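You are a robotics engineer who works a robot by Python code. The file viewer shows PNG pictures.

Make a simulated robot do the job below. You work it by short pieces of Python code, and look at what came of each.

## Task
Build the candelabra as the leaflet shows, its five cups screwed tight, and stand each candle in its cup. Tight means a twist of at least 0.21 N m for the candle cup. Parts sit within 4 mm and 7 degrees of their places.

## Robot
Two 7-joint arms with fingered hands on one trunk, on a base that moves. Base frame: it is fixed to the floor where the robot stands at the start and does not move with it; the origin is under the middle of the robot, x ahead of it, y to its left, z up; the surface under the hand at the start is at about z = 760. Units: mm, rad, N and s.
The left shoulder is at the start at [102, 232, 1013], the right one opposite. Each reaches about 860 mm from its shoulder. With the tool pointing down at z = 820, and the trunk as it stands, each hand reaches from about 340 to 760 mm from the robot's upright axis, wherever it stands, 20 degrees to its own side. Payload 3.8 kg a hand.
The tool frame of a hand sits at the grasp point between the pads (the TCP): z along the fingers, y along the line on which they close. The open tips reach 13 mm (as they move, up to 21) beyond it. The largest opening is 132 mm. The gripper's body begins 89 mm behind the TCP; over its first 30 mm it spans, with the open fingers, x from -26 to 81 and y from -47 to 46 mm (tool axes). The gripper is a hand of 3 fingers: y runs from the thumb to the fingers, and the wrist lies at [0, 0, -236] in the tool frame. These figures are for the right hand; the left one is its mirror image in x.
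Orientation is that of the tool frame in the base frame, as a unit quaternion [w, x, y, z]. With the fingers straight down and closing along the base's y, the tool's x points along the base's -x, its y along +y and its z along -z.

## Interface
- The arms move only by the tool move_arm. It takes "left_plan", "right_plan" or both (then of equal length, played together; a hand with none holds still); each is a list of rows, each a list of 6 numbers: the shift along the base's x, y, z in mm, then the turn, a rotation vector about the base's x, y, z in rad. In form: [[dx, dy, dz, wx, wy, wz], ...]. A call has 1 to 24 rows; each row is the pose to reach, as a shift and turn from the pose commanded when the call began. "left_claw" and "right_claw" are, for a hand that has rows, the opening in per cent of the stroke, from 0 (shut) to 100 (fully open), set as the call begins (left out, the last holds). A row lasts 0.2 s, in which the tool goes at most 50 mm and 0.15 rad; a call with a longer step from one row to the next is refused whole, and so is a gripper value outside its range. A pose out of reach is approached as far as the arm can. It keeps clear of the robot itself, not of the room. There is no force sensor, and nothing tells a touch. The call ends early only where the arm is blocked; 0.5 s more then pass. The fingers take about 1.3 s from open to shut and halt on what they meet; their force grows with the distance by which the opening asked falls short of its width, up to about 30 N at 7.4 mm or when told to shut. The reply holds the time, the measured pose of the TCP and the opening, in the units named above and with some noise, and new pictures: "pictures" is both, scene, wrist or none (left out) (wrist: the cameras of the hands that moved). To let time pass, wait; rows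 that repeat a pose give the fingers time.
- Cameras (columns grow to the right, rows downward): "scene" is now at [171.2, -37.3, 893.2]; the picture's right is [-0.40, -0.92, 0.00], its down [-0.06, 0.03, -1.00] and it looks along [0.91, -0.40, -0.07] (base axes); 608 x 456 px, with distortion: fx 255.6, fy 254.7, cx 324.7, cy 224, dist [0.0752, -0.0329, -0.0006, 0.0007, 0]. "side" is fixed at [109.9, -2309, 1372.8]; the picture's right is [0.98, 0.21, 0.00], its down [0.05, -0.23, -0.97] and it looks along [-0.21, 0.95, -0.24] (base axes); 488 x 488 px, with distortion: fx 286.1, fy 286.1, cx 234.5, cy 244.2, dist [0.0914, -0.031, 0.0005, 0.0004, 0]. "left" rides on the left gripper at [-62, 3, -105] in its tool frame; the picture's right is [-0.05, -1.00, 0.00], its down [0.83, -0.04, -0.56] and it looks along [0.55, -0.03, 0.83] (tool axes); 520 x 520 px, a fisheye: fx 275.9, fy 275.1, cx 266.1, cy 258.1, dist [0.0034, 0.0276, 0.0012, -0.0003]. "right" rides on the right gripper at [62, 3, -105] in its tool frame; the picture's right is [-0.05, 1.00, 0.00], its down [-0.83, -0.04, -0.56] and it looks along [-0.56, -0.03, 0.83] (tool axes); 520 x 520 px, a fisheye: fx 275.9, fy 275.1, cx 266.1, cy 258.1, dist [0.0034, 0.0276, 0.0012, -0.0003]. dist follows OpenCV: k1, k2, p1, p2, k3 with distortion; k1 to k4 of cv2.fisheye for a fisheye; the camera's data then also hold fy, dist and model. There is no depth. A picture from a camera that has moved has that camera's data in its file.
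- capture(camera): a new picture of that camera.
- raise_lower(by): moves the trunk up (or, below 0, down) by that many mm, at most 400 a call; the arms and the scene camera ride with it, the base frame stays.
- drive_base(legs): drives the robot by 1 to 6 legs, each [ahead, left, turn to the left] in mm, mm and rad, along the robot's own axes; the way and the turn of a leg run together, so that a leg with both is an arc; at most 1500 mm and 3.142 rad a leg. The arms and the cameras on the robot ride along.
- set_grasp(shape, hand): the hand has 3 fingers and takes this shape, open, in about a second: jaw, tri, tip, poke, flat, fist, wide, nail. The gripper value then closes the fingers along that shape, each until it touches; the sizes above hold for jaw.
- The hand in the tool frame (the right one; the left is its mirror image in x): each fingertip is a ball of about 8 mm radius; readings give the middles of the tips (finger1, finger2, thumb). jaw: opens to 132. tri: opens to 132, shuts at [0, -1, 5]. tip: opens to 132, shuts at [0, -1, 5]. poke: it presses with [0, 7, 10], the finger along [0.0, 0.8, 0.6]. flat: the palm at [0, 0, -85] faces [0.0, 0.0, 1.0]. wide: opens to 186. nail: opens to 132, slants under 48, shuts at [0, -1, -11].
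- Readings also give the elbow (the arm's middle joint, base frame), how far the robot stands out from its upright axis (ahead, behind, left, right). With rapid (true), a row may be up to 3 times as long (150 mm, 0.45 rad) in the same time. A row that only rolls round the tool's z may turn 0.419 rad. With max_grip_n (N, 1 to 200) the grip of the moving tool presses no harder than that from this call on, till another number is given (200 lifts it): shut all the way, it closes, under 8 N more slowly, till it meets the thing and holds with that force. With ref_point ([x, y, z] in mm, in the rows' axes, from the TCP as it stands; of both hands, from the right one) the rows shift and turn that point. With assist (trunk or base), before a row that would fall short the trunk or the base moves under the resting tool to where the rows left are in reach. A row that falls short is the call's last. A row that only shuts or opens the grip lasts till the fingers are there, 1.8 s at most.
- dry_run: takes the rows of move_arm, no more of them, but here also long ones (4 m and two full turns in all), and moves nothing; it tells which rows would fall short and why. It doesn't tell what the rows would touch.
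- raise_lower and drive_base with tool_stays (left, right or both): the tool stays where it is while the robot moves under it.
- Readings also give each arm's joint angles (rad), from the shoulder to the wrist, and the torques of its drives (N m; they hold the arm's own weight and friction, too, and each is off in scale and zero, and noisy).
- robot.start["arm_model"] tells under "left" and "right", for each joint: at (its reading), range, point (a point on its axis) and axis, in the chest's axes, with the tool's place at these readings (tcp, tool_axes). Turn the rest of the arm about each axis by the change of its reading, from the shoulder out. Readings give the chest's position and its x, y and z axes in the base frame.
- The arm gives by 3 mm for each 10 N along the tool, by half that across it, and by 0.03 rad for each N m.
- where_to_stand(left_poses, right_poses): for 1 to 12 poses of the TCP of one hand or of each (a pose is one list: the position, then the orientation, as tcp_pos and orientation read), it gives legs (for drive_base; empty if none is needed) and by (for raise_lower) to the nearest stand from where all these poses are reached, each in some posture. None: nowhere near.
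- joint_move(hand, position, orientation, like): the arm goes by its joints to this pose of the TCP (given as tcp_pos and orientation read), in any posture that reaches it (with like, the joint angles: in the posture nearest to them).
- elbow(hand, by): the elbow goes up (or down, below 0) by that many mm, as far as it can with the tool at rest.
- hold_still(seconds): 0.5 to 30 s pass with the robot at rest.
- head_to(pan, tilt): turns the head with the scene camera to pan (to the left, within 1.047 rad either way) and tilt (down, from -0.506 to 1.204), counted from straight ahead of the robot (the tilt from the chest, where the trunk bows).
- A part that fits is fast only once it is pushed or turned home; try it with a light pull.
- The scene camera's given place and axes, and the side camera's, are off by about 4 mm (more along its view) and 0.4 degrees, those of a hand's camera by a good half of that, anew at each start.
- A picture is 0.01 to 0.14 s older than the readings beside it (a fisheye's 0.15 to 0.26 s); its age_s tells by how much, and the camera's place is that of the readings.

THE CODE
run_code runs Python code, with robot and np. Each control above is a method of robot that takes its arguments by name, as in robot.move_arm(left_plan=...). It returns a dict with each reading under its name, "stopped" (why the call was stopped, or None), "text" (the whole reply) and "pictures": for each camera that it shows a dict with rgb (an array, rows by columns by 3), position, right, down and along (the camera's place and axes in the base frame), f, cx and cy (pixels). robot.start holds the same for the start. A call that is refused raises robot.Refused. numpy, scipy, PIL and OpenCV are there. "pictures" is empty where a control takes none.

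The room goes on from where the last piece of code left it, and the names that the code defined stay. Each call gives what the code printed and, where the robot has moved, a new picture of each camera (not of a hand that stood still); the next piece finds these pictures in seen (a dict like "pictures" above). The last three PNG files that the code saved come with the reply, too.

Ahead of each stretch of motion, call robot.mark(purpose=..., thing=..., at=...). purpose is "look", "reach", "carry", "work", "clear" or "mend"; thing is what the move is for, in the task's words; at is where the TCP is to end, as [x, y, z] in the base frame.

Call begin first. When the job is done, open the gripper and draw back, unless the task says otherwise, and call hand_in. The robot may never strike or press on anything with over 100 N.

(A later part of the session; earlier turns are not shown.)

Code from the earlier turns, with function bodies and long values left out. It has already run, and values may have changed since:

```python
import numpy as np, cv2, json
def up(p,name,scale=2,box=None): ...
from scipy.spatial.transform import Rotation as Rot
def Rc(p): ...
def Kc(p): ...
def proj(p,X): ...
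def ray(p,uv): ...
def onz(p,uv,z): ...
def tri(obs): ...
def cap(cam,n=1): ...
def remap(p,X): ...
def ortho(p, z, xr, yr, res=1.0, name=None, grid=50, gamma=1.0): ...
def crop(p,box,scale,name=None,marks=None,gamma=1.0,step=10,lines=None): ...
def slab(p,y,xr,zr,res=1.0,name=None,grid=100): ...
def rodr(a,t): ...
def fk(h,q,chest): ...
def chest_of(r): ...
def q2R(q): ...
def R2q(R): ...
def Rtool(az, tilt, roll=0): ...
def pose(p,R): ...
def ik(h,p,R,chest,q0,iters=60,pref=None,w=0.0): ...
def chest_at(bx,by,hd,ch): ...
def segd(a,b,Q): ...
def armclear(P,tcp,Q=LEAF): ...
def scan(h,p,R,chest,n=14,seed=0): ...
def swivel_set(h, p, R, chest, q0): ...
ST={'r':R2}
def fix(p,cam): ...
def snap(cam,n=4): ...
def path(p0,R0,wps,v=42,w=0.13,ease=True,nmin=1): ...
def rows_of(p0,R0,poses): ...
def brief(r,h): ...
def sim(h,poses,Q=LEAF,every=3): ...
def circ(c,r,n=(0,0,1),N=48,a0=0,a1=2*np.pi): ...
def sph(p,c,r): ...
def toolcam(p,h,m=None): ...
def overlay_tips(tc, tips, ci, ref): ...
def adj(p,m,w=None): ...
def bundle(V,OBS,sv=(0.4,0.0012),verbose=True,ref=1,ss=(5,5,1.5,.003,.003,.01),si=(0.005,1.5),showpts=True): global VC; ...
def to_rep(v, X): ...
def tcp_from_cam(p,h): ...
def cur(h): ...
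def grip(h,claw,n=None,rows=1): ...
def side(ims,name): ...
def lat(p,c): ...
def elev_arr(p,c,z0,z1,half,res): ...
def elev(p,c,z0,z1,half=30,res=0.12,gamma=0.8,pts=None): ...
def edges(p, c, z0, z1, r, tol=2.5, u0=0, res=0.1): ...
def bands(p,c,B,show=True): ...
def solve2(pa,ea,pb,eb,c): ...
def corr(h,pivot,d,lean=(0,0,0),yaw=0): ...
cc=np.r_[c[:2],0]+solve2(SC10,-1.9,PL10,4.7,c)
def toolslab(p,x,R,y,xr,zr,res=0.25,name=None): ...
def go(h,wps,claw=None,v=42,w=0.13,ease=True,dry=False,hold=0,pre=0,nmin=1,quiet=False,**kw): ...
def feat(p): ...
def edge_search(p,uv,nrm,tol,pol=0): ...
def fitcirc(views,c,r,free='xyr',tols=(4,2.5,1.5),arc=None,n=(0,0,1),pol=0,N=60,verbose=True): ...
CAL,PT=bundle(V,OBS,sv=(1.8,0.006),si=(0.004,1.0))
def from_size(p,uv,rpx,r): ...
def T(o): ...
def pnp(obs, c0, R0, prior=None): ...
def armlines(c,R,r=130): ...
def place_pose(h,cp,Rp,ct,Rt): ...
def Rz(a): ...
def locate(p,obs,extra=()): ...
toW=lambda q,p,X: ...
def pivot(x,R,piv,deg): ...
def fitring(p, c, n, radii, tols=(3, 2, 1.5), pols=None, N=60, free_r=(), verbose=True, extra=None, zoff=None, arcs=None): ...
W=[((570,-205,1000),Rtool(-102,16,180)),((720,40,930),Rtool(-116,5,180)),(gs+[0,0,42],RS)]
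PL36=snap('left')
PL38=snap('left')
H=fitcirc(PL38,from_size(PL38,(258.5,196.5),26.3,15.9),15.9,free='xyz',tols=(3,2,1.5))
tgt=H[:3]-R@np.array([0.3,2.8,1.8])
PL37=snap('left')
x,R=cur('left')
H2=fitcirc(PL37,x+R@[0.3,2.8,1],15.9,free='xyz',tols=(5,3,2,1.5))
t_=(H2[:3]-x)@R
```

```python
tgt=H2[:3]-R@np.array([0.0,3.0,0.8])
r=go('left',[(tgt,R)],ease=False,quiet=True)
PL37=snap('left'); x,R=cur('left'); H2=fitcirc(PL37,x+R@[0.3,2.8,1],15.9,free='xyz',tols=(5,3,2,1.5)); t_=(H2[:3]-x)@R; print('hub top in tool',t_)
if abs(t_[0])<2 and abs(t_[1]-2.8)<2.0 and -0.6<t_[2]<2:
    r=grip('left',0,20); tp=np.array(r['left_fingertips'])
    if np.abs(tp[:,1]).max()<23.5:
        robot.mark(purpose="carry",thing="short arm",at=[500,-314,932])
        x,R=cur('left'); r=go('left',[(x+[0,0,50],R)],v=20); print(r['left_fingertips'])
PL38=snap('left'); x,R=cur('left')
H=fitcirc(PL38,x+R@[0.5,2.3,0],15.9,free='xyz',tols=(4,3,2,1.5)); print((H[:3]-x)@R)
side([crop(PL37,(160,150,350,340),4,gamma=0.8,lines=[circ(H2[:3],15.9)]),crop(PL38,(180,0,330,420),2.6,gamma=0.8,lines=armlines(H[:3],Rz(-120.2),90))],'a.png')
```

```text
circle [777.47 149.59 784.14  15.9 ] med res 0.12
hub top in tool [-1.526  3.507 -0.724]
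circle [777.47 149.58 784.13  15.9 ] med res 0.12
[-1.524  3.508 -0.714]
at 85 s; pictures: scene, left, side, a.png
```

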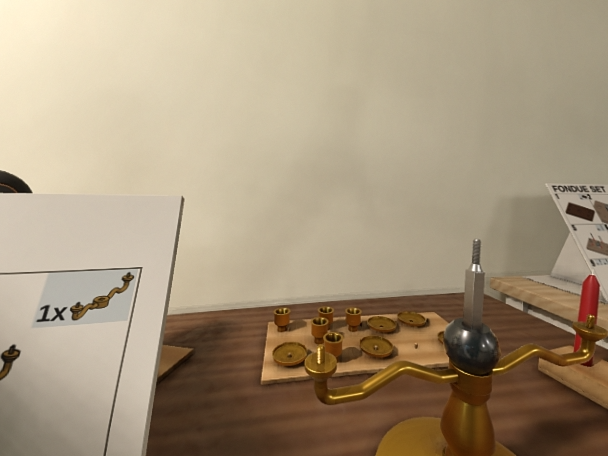

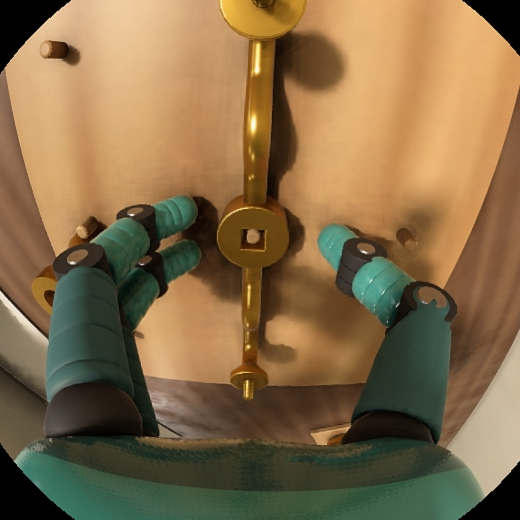

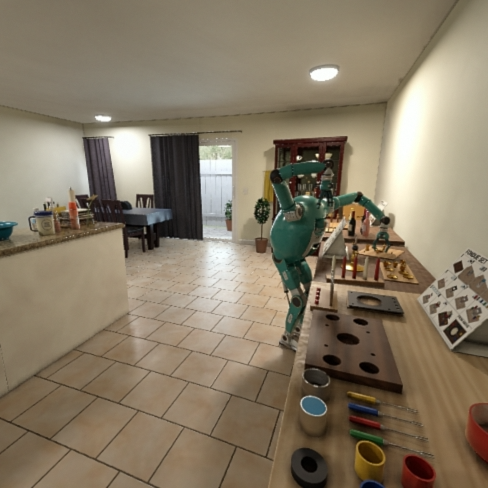

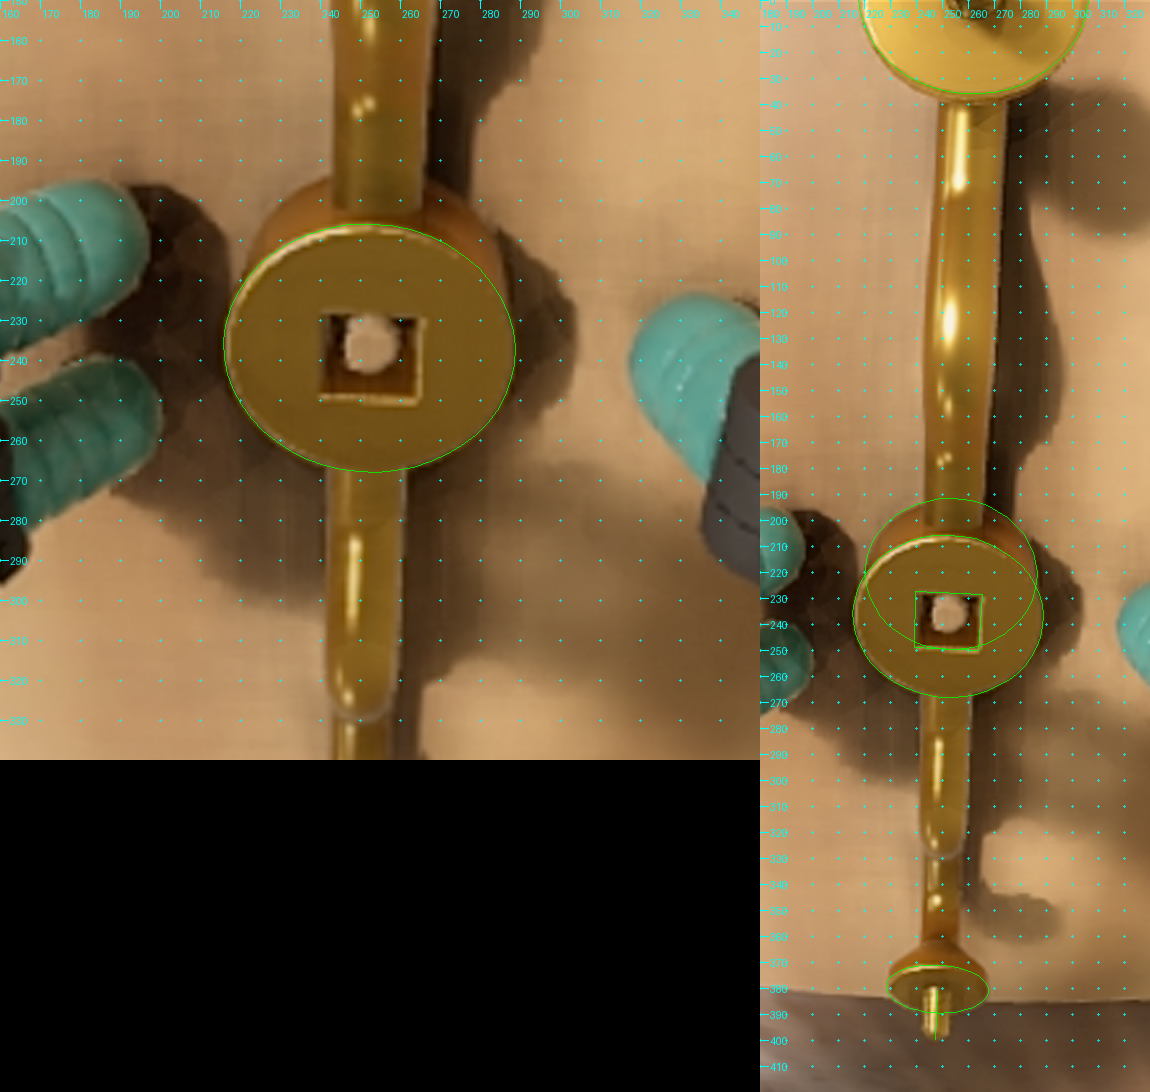

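```python
r=robot.move_arm(left_plan=[[0.3,0.5,0.8,0,0,0]]*5,left_claw=0,max_grip_n=20); ST['r']=r; brief(r,'left'); tp=np.array(r['left_fingertips']); print(tp)
if np.abs(tp[:,1]).max()<23.5:
    robot.mark(purpose="carry",thing="short arm",at=[500,-314,932])
    x,R=cur('left'); r=go('left',[(x+[0,0,50],R)],v=20); print(r['left_fingertips'])
PL38=snap('left'); x,R=cur('left')
H=fitcirc(PL38,x+R@[0.0,2.3,0],15.9,free='xyz',tols=(4,3,2,1.5)); print((H[:3]-x)@R)
crop(PL38,(180,0,330,420),3,'a.png',gamma=0.8,lines=armlines(H[:3],Rz(-120.2),90))
```

```text
left t 88.5 stop None tcp [780.1 146.9 783.1] z [-0.017 -0.026 -1.   ] y [-0.864  0.504  0.002] w 24.3 
   q [ 1.71  1.69 -1.89  1.72 -1.35  0.94  0.3 ] elb [601.5, 316.6, 1188.2] leafclear 91 tau [6.89, 4.08, 2.97, -0.25, -0.22, -0.06, 0.03]
   NOTE ["left joints allow a turn about the tool's z of: [3.316, -2.618]"]
[[-11.6  18.1   4.7]
 [ 11.8  19.1   5. ]
 [ -0.5 -21.7   4. ]]
left t 89.8 stop None tcp [780.8 147.6 833.5] z [-0.016 -0.025 -1.   ] y [-0.866  0.5    0.001] w 24.3 
   q [ 1.78  1.77 -1.82  1.76 -1.34  1.09  0.3 ] elb [582.8, 330.9, 1198.3] leafclear 99 tau [6.68, 2.94, 3.57, -0.74, -0.06, 0.1, -0.06]
   NOTE ["left joints allow a turn about the tool's z of: [3.316, -2.618]"]
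[[-11.6, 18.1, 4.7], [11.8, 19.1, 5.0], [-0.1, -21.4, 2.6]]
circle [778.2  148.37 836.28  15.9 ] med res 0.19
[ 1.627  2.26  -1.58 ]
at 90 s; pictures: scene, left, side, a.png
```

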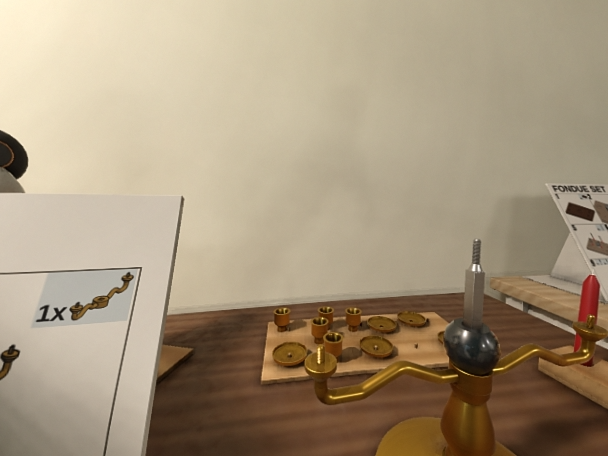

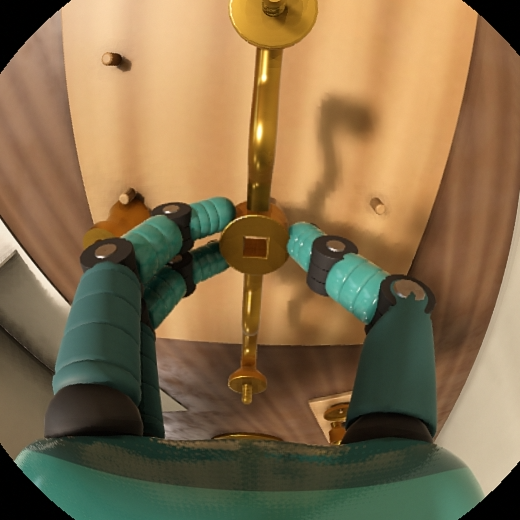

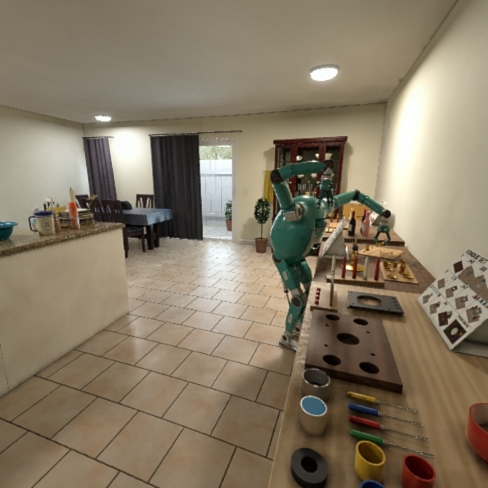

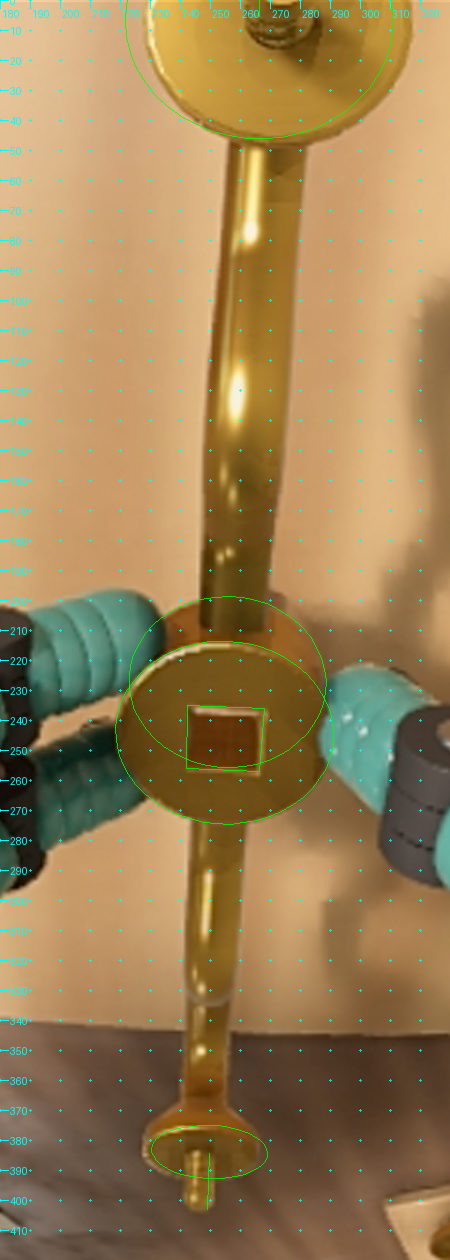

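```python
x,R=cur('left')
obs=[(PL38,(0,0,0),(254.6,246.4),.5),(PL38,(-90,0,18),(272.6,3),2),(PL38,(90,0,18),(246.6,384),.7),(PL38,(90,0,31),(246,401.5),.7)]
cp,Rp=pnp(obs,H[:3],Rz(-120.2),prior=[1,1,0.7,.01,.01,1]); print((cp-x)@R,Rot.from_matrix(Rp).as_euler('ZYX',degrees=True))
Rp=Rz(Rot.from_matrix(Rp).as_euler('ZYX',degrees=True)[0]); HUBT=(R.T@(cp-x),R.T@Rp)
W=[place_pose('left',cp,Rp,p_,Rz(a_)) for p_,a_ in [((725,20,950),-135),((600,-200,1024),-165),((500.3,-317,1019),-185.7)]]
ps=go('left',W,dry=True)
```

```text
res [-0.1 -0.4  0.1  0.8  0.3 -0.6 -0.1  1.   0.   0.3  0.3  0.6 -0.5 -0. ]
[ 1.386  2.356 -1.784] [-121.356    0.468    0.067]
0 [776. 134. 851.] [ 1.81  1.77 -1.8   1.79 -1.34  1.13  0.31] elb [ 584.  332. 1206.] clr 101 err 0.0 0.0
3 [742.  50. 929.] [ 1.98  1.7  -1.68  1.92 -1.31  1.34  0.42] elb [ 598.  309. 1222.] clr 106 err 0.0 0.0
6 [694. -48. 981.] [ 2.11  1.49 -1.6   1.95 -1.24  1.45  0.49] elb [ 629.  246. 1240.] clr 109 err 0.0 0.0
9 [ 637. -149. 1016.] [ 2.2   1.2  -1.53  1.88 -1.17  1.49  0.51] elb [ 646.  153. 1259.] clr 113 err 0.0 0.0
12 [ 568. -247. 1022.] [ 2.25  0.87 -1.48  1.73 -1.15  1.49  0.44] elb [ 637.   47. 1266.] clr 114 err 0.0 0.0
15 [ 501. -319. 1017.] [ 2.28  0.59 -1.45  1.56 -1.15  1.5   0.33] elb [ 603.  -36. 1261.] clr 116 err 0.0 0.0
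16 rows every row is in reach
at 90 s; pictures: scene, side
```

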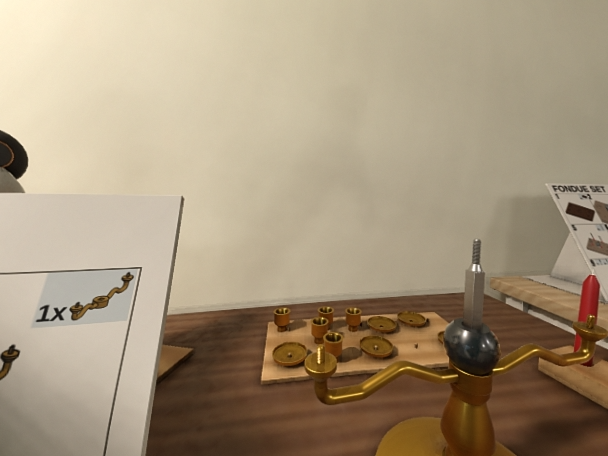

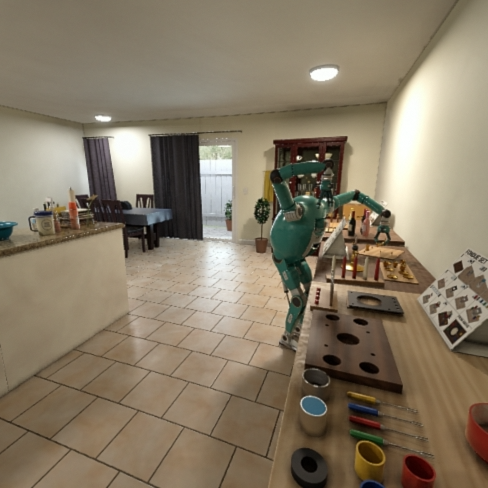

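```python
r=go('left',W,v=36)
SC39=snap('scene'); PL39=snap('left'); x,R=cur('left')
Hh=fitcirc(PL39,x+R@HUBT[0],15.9,free='xyz'); print((Hh[:3]-x)@R)
Fo=fitcirc(PL39,[cc[0],cc[1],766],77.5,free='xyz',tols=(5,3,2,1.5),N=90)
side([elev(SC39,cc,935,1050,32,0.1),ortho(PL39,900,(400,600),(-470,-170),0.26,gamma=0.8)],'a.png')
```

```text
left t 95.0 stop None tcp [ 502.5 -323.8 1013.8] z [-0.036  0.001 -0.999] y [ 0.08   0.997 -0.001] w 24.1 
   q [ 2.3   0.58 -1.48  1.53 -1.13  1.48  0.31] elb [600.5, -39.6, 1261.9] leafclear 116 tau [13.15, 4.13, 3.65, -1.47, -0.18, 0.0, 0.01]
   NOTE ["left joints allow a turn about the tool's z of: [3.316, -3.316]"]
circle [ 501.92 -322.27 1014.5    15.9 ] med res 0.22
[ 1.64   2.274 -2.02 ]
circle [ 503.51 -315.76  764.43   77.5 ] med res 0.09
at 95 s; pictures: scene, left, side, a.png
```

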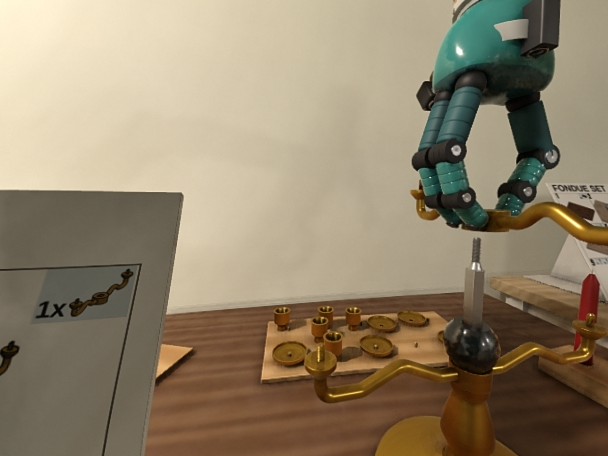

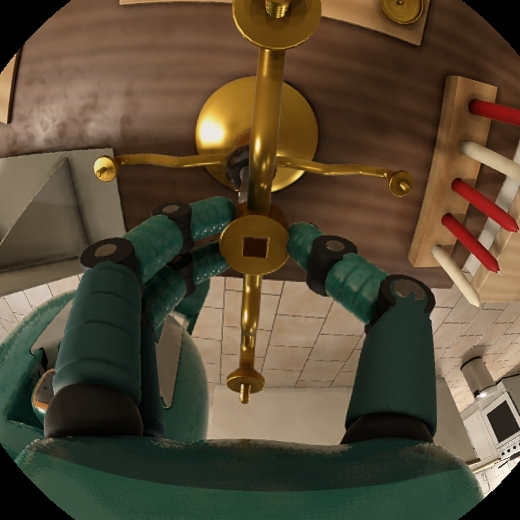

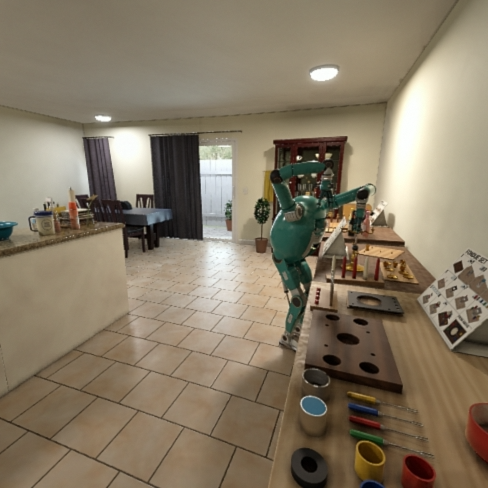

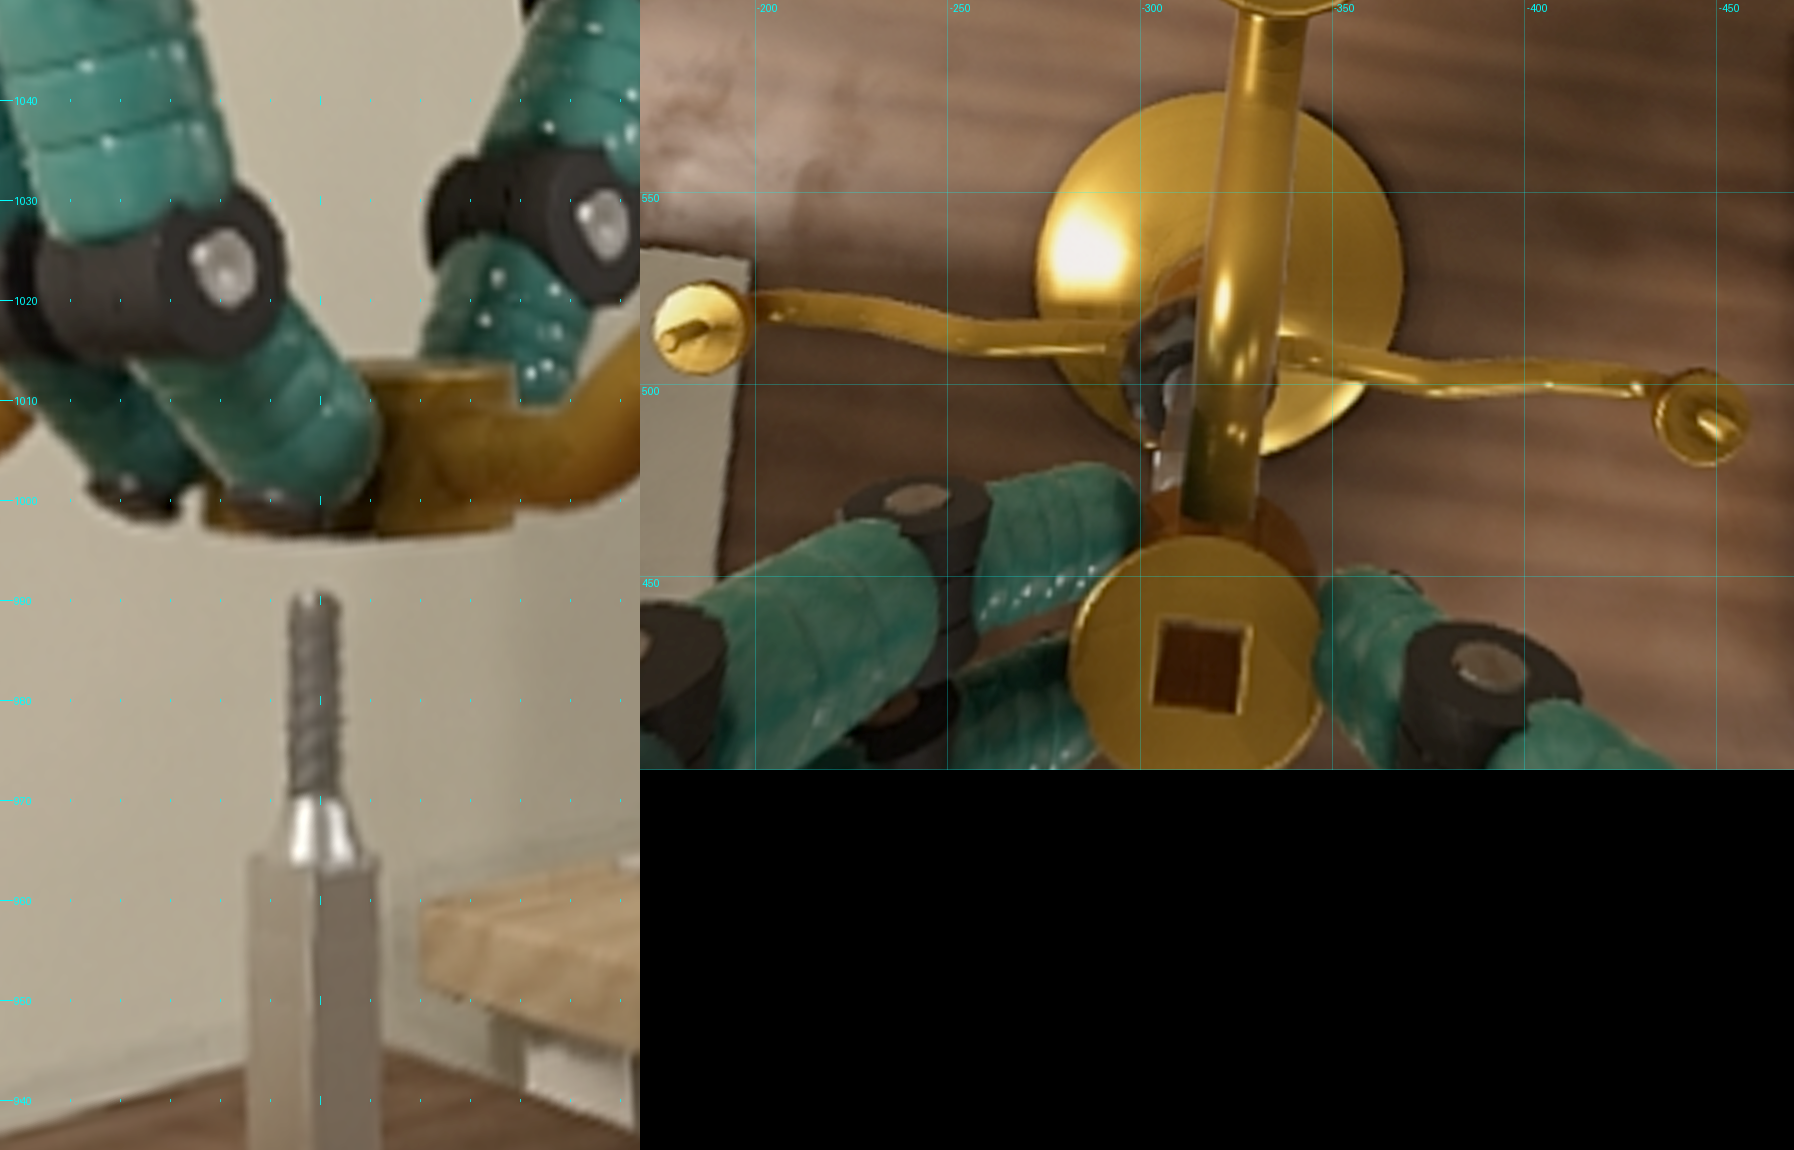

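```python
x,R=corr('left',Hh[:3],[0.5,6.2,0],yaw=np.radians(-0.4))
r=go('left',[(x+[0,0,-1],R),(x+[0,0,-25],R)],v=6.5,ease=False)
SC40=snap('scene'); PL40=snap('left')
x,R=cur('left'); Hh=fitcirc(PL40,x+R@HUBT[0],15.9,free='xyz')
side([elev(SC40,cc,935,1020,32,0.1),ortho(PL40,Hh[2],(Hh[0]-20,Hh[0]+20),(Hh[1]-20,Hh[1]+20),0.047,grid=5,gamma=0.7)],'a.png')
```

```text
left t 96.5 stop None tcp [ 504.1 -315.9  990.3] z [-0.036  0.002 -0.999] y [ 0.088  0.996 -0.002] w 24.1 
   q [ 2.26  0.59 -1.5   1.6  -1.17  1.44  0.33] elb [607.2, -33.6, 1252.1] leafclear 112 tau [13.44, 3.16, 3.44, -1.28, -0.01, 0.48, -0.01]
   NOTE ["left joints allow a turn about the tool's z of: [3.316, -3.491]"]
circle [ 501.58 -313.94  991.82   15.9 ] med res 0.19
at 96 s; pictures: scene, left, side, a.png
```

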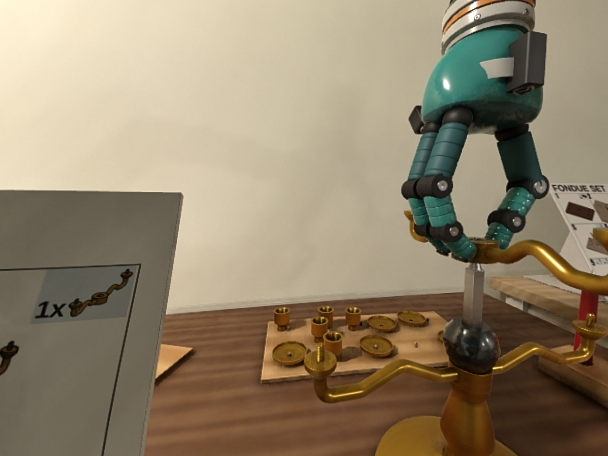

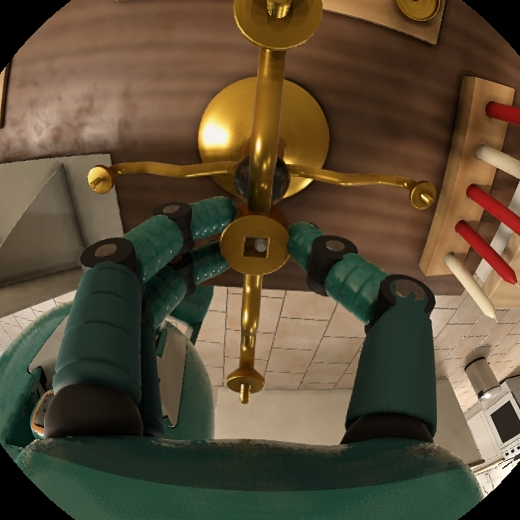

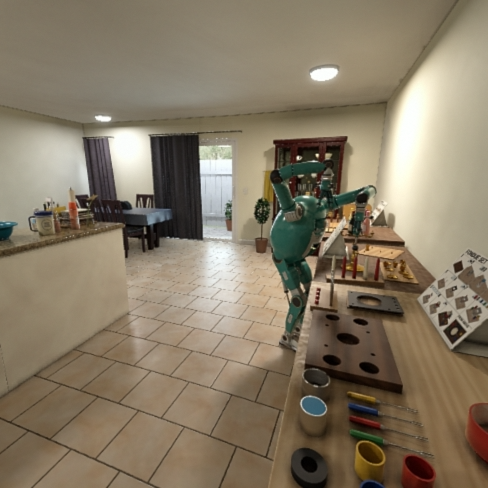

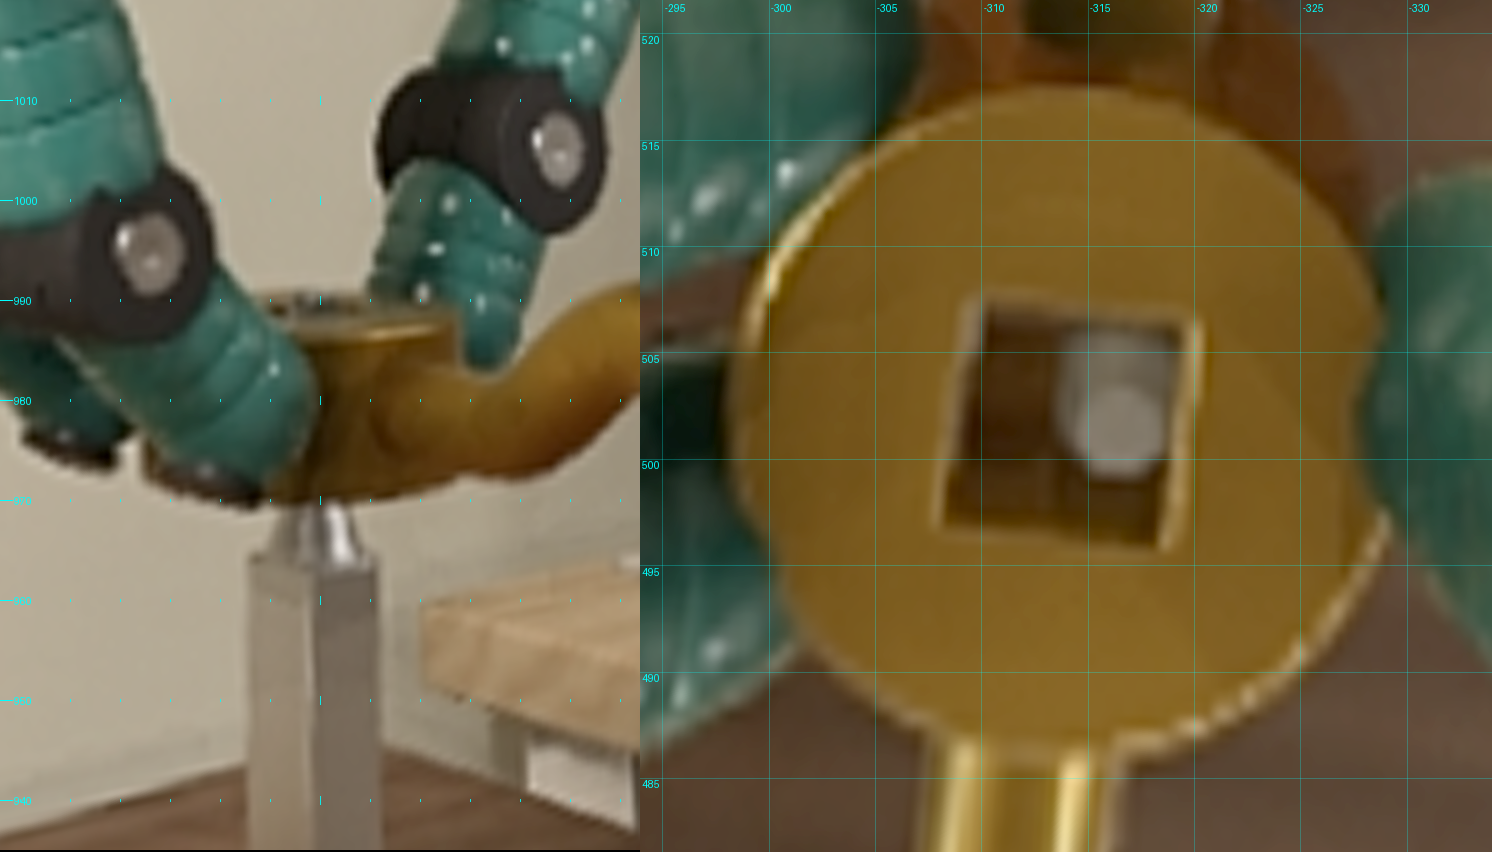

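```python
x,R=corr('left',Hh[:3],[0.4,-2.3,0],yaw=np.radians(0.5))
r=go('left',[(x+[0,0,-2],R),(x+[0,0,-18],R)],v=3.3,ease=False)
SC41=snap('scene'); PL41=snap('left')
x,R=cur('left'); Hh=fitcirc(PL41,x+R@HUBT[0],15.9,free='xyz'); print((Hh[:3]-x)@R)
side([elev(SC41,cc,925,1010,32,0.1),ortho(PL41,Hh[2],(Hh[0]-20,Hh[0]+20),(Hh[1]-20,Hh[1]+20),0.047,grid=5,gamma=0.7)],'a.png')
```

```text
left t 97.9 stop None tcp [ 502.7 -317.   971.8] z [-0.034  0.001 -0.999] y [ 0.076  0.997 -0.001] w 24.1 
   q [ 2.24  0.58 -1.52  1.6  -1.2   1.4   0.35] elb [609.4, -36.9, 1243.5] leafclear 110 tau [12.63, 2.99, 2.98, -0.16, 0.24, 0.65, 0.01]
   NOTE ["left joints allow a turn about the tool's z of: [3.316, -3.491]"]
circle [ 502.33 -316.16  973.82   15.9 ] med res 0.26
[ 1.647  2.043 -2.023]
at 98 s; pictures: scene, left, side, a.png
```

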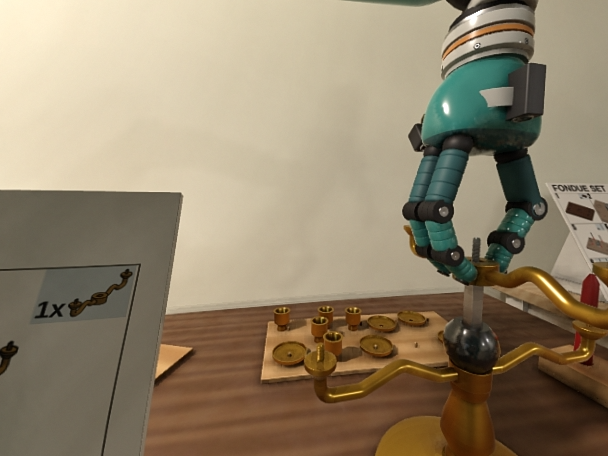

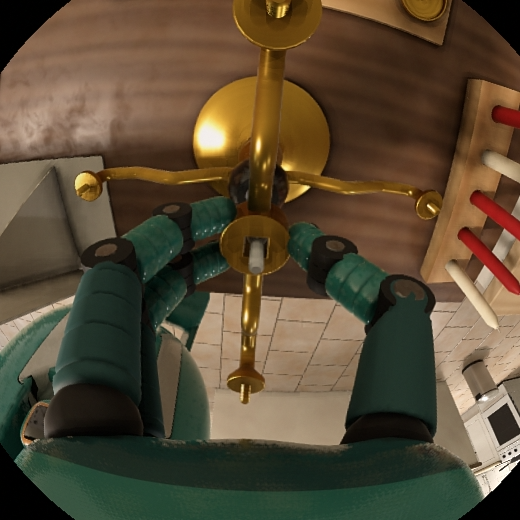

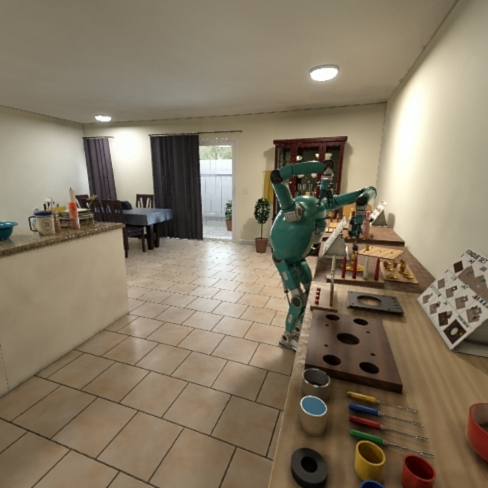

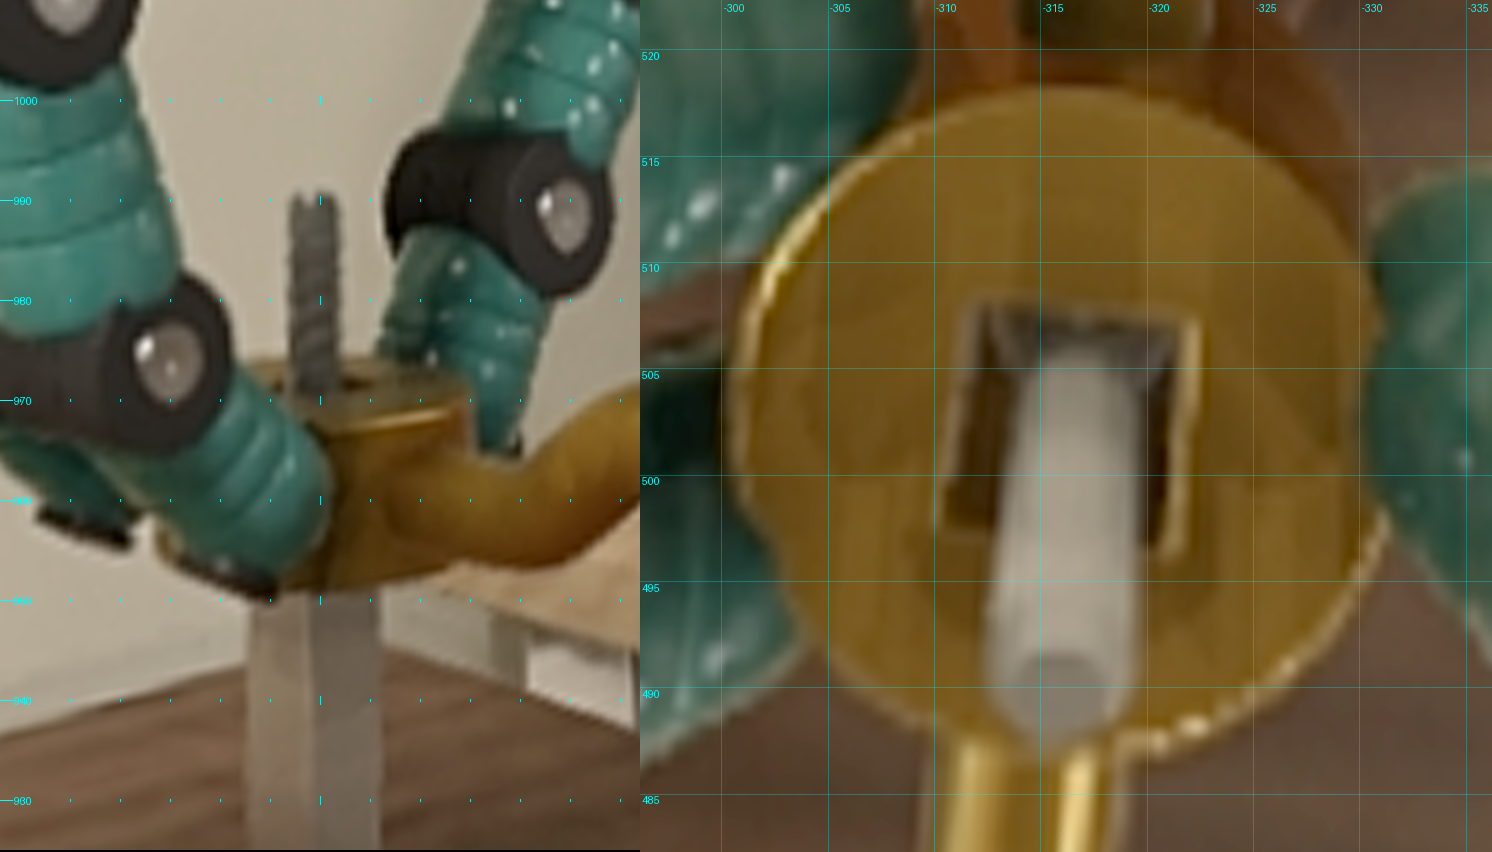

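```python
x,R=cur('left')
r=go('left',[(x+[0,0,-38],R)],v=13)
SC42=snap('scene')
x,R=cur('left')
robot.mark(purpose="clear",thing="short arm",at=(x+[0,0,85]).tolist())
r=go('left',[(x+[0,0,85],R)],claw=42,pre=2,v=38)
SC43=snap('scene'); PL43=snap('left')
RN=Rtool(-135,0,180); gn=PT['neck']-RN@np.array([0,2.5,-2])
robot.mark(purpose="reach",thing="neck",at=gn.tolist())
W=[((610,-170,1020),Rtool(-168,1,180)),((680,70,940),Rtool(-143,0,180)),(gn+[0,0,40],RN)]
x,R=cur('left'); sim('left',path(x,R,W))
side([elev(SC42,cc,850,1010,45,0.16),elev(SC43,cc,850,1010,45,0.16)],'a.png')
```

```text
left t 99.0 stop None tcp [ 502.8 -317.5  935.2] z [-0.034  0.001 -0.999] y [ 0.076  0.997 -0.001] w 24.1 
   q [ 2.18  0.56 -1.55  1.62 -1.25  1.35  0.37] elb [614.0, -41.8, 1223.2] leafclear 103 tau [13.03, 3.13, 3.13, 0.1, 0.18, 0.71, 0.0]
   NOTE ["left joints allow a turn about the tool's z of: [3.316, -3.491]"]
left t 102.0 stop None tcp [ 503.  -315.3 1020.7] z [-0.034  0.003 -0.999] y [0.078 0.997 0.001] w 55.9 
   q [ 2.3   0.6  -1.47  1.56 -1.13  1.49  0.32] elb [604.9, -33.8, 1267.7] leafclear 117 tau [12.7, 3.32, 3.03, -1.51, -0.14, 0.08, -0.03]
   NOTE ["left joints allow a turn about the tool's z of: [3.316, -3.316]"]
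0 [ 519. -299. 1020.] [ 2.29  0.67 -1.48  1.62 -1.13  1.48  0.34] elb [ 613.  -13. 1268.] clr 116 err 0.0 0.0
3 [ 595. -199. 1020.] [ 2.25  1.02 -1.52  1.84 -1.15  1.48  0.39] elb [ 643.   97. 1268.] clr 114 err 0.0 0.0
6 [ 643.  -84. 1006.] [ 2.2   1.39 -1.57  2.04 -1.19  1.48  0.42] elb [ 634.  215. 1257.] clr 113 err 0.0 0.0
9 [673.  29. 961.] [ 2.1   1.73 -1.65  2.17 -1.3   1.43  0.38] elb [ 590.  314. 1232.] clr 111 err 0.0 0.0
12 [688. 132. 893.] [ 1.94  1.98 -1.78  2.18 -1.44  1.26  0.26] elb [ 534.  373. 1217.] clr 114 err 0.0 0.0
14 [691. 174. 849.] [ 1.85  2.03 -1.88  2.15 -1.51  1.11  0.21] elb [ 521.  383. 1215.] clr 114 err 0.0 0.0
at 102 s; pictures: scene, left, side, a.png
```

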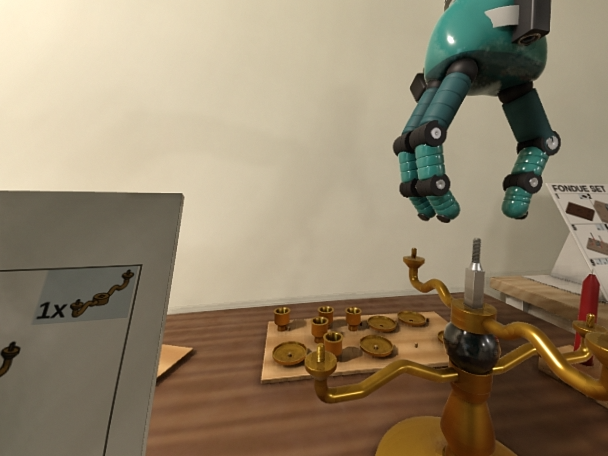

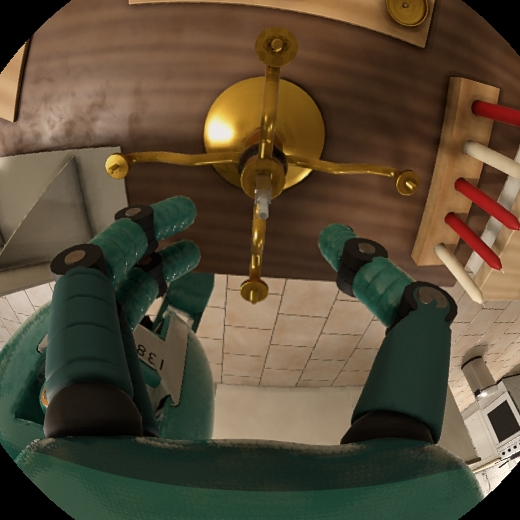

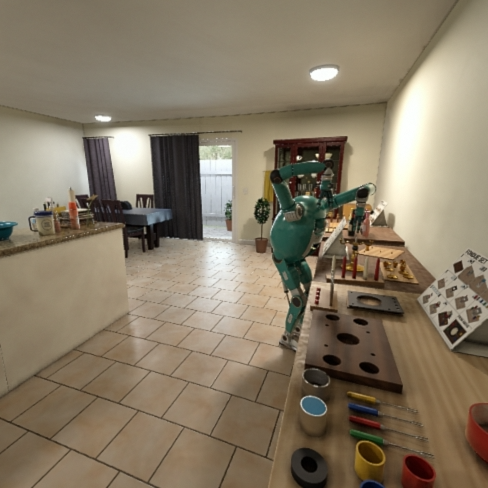

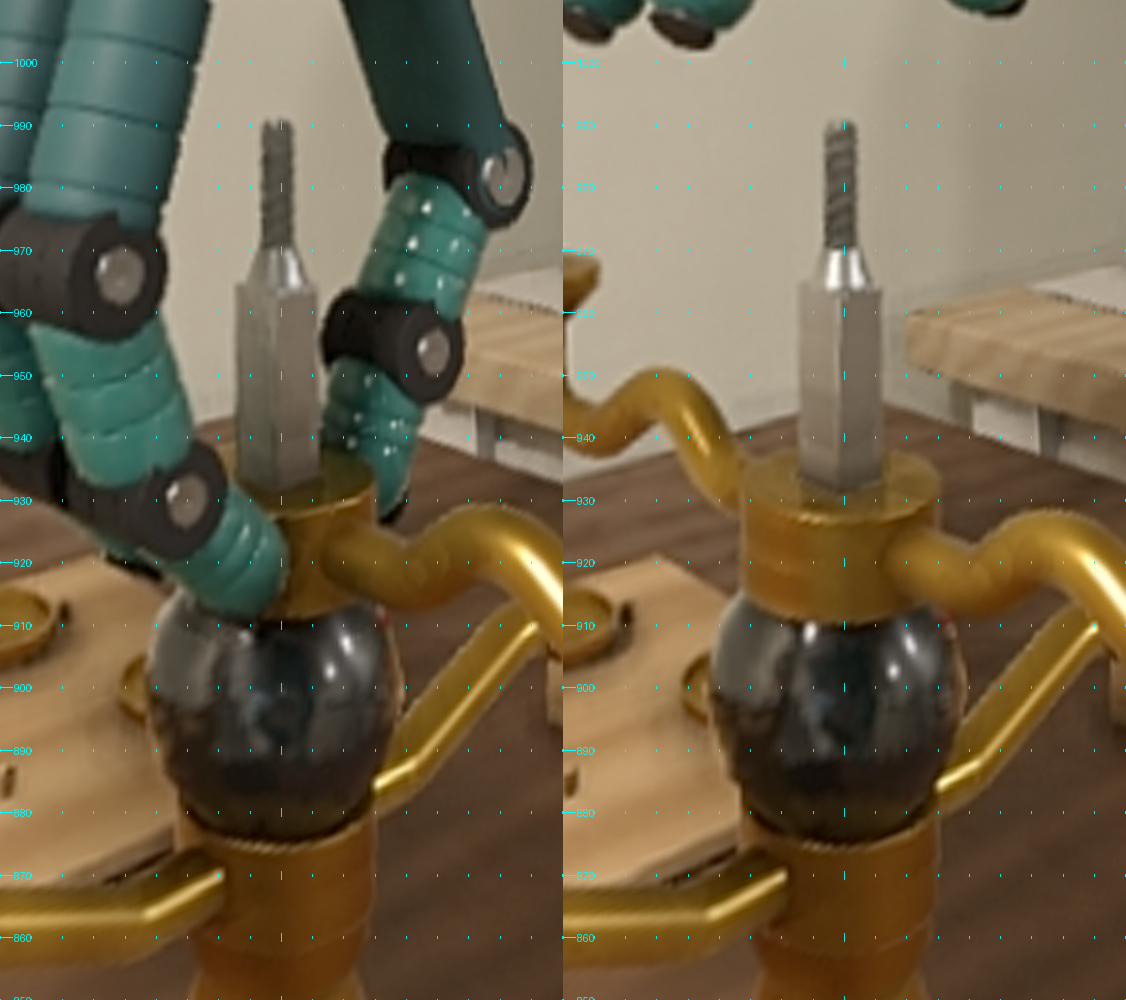

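```python
r=go('left',W,hold=2)
PL44=snap('left'); x,R=cur('left')
N1=fitcirc(PL44,PT['neck'],7.3,free='xy',tols=(9,6,3,2),pol=1)
nt,nn,nr=fitring(PL44,N1[:3],(0,0,1),[7.3,15],pols=[1,0],free_r=(1,)); print('neck top in tool',(nt-x)@R)
a=crop(PL44,(190,120,330,260),6,gamma=0.8,lines=[circ(nt,7.3,nn),circ(nt,nr[1],nn)])
side([a,elev(VC['PL4'],PT['neck'],755,825,25,0.085)],'a.png')
```

```text
left t 105.5 stop None tcp [690.4 172.5 849.5] z [-0.001  0.002 -1.   ] y [-0.706  0.708  0.002] w 55.9 
   q [ 1.82  2.03 -1.83  2.15 -1.5   1.12  0.22] elb [521.5, 382.9, 1215.3] leafclear 111 tau [2.3, 0.59, 2.77, 0.46, -0.29, 0.15, 0.03]
   NOTE ["left joints allow a turn about the tool's z of: [3.142, -2.793]"]
circle [688.02 177.57 811.24   7.3 ] med res 0.06
ring [687.97 177.52 810.98] n [-0.004  0.008  1.   ] r [ 7.3  14.96] med res 0.1
neck top in tool [-1.723  4.486 36.657]
at 106 s; pictures: scene, left, side, a.png
```

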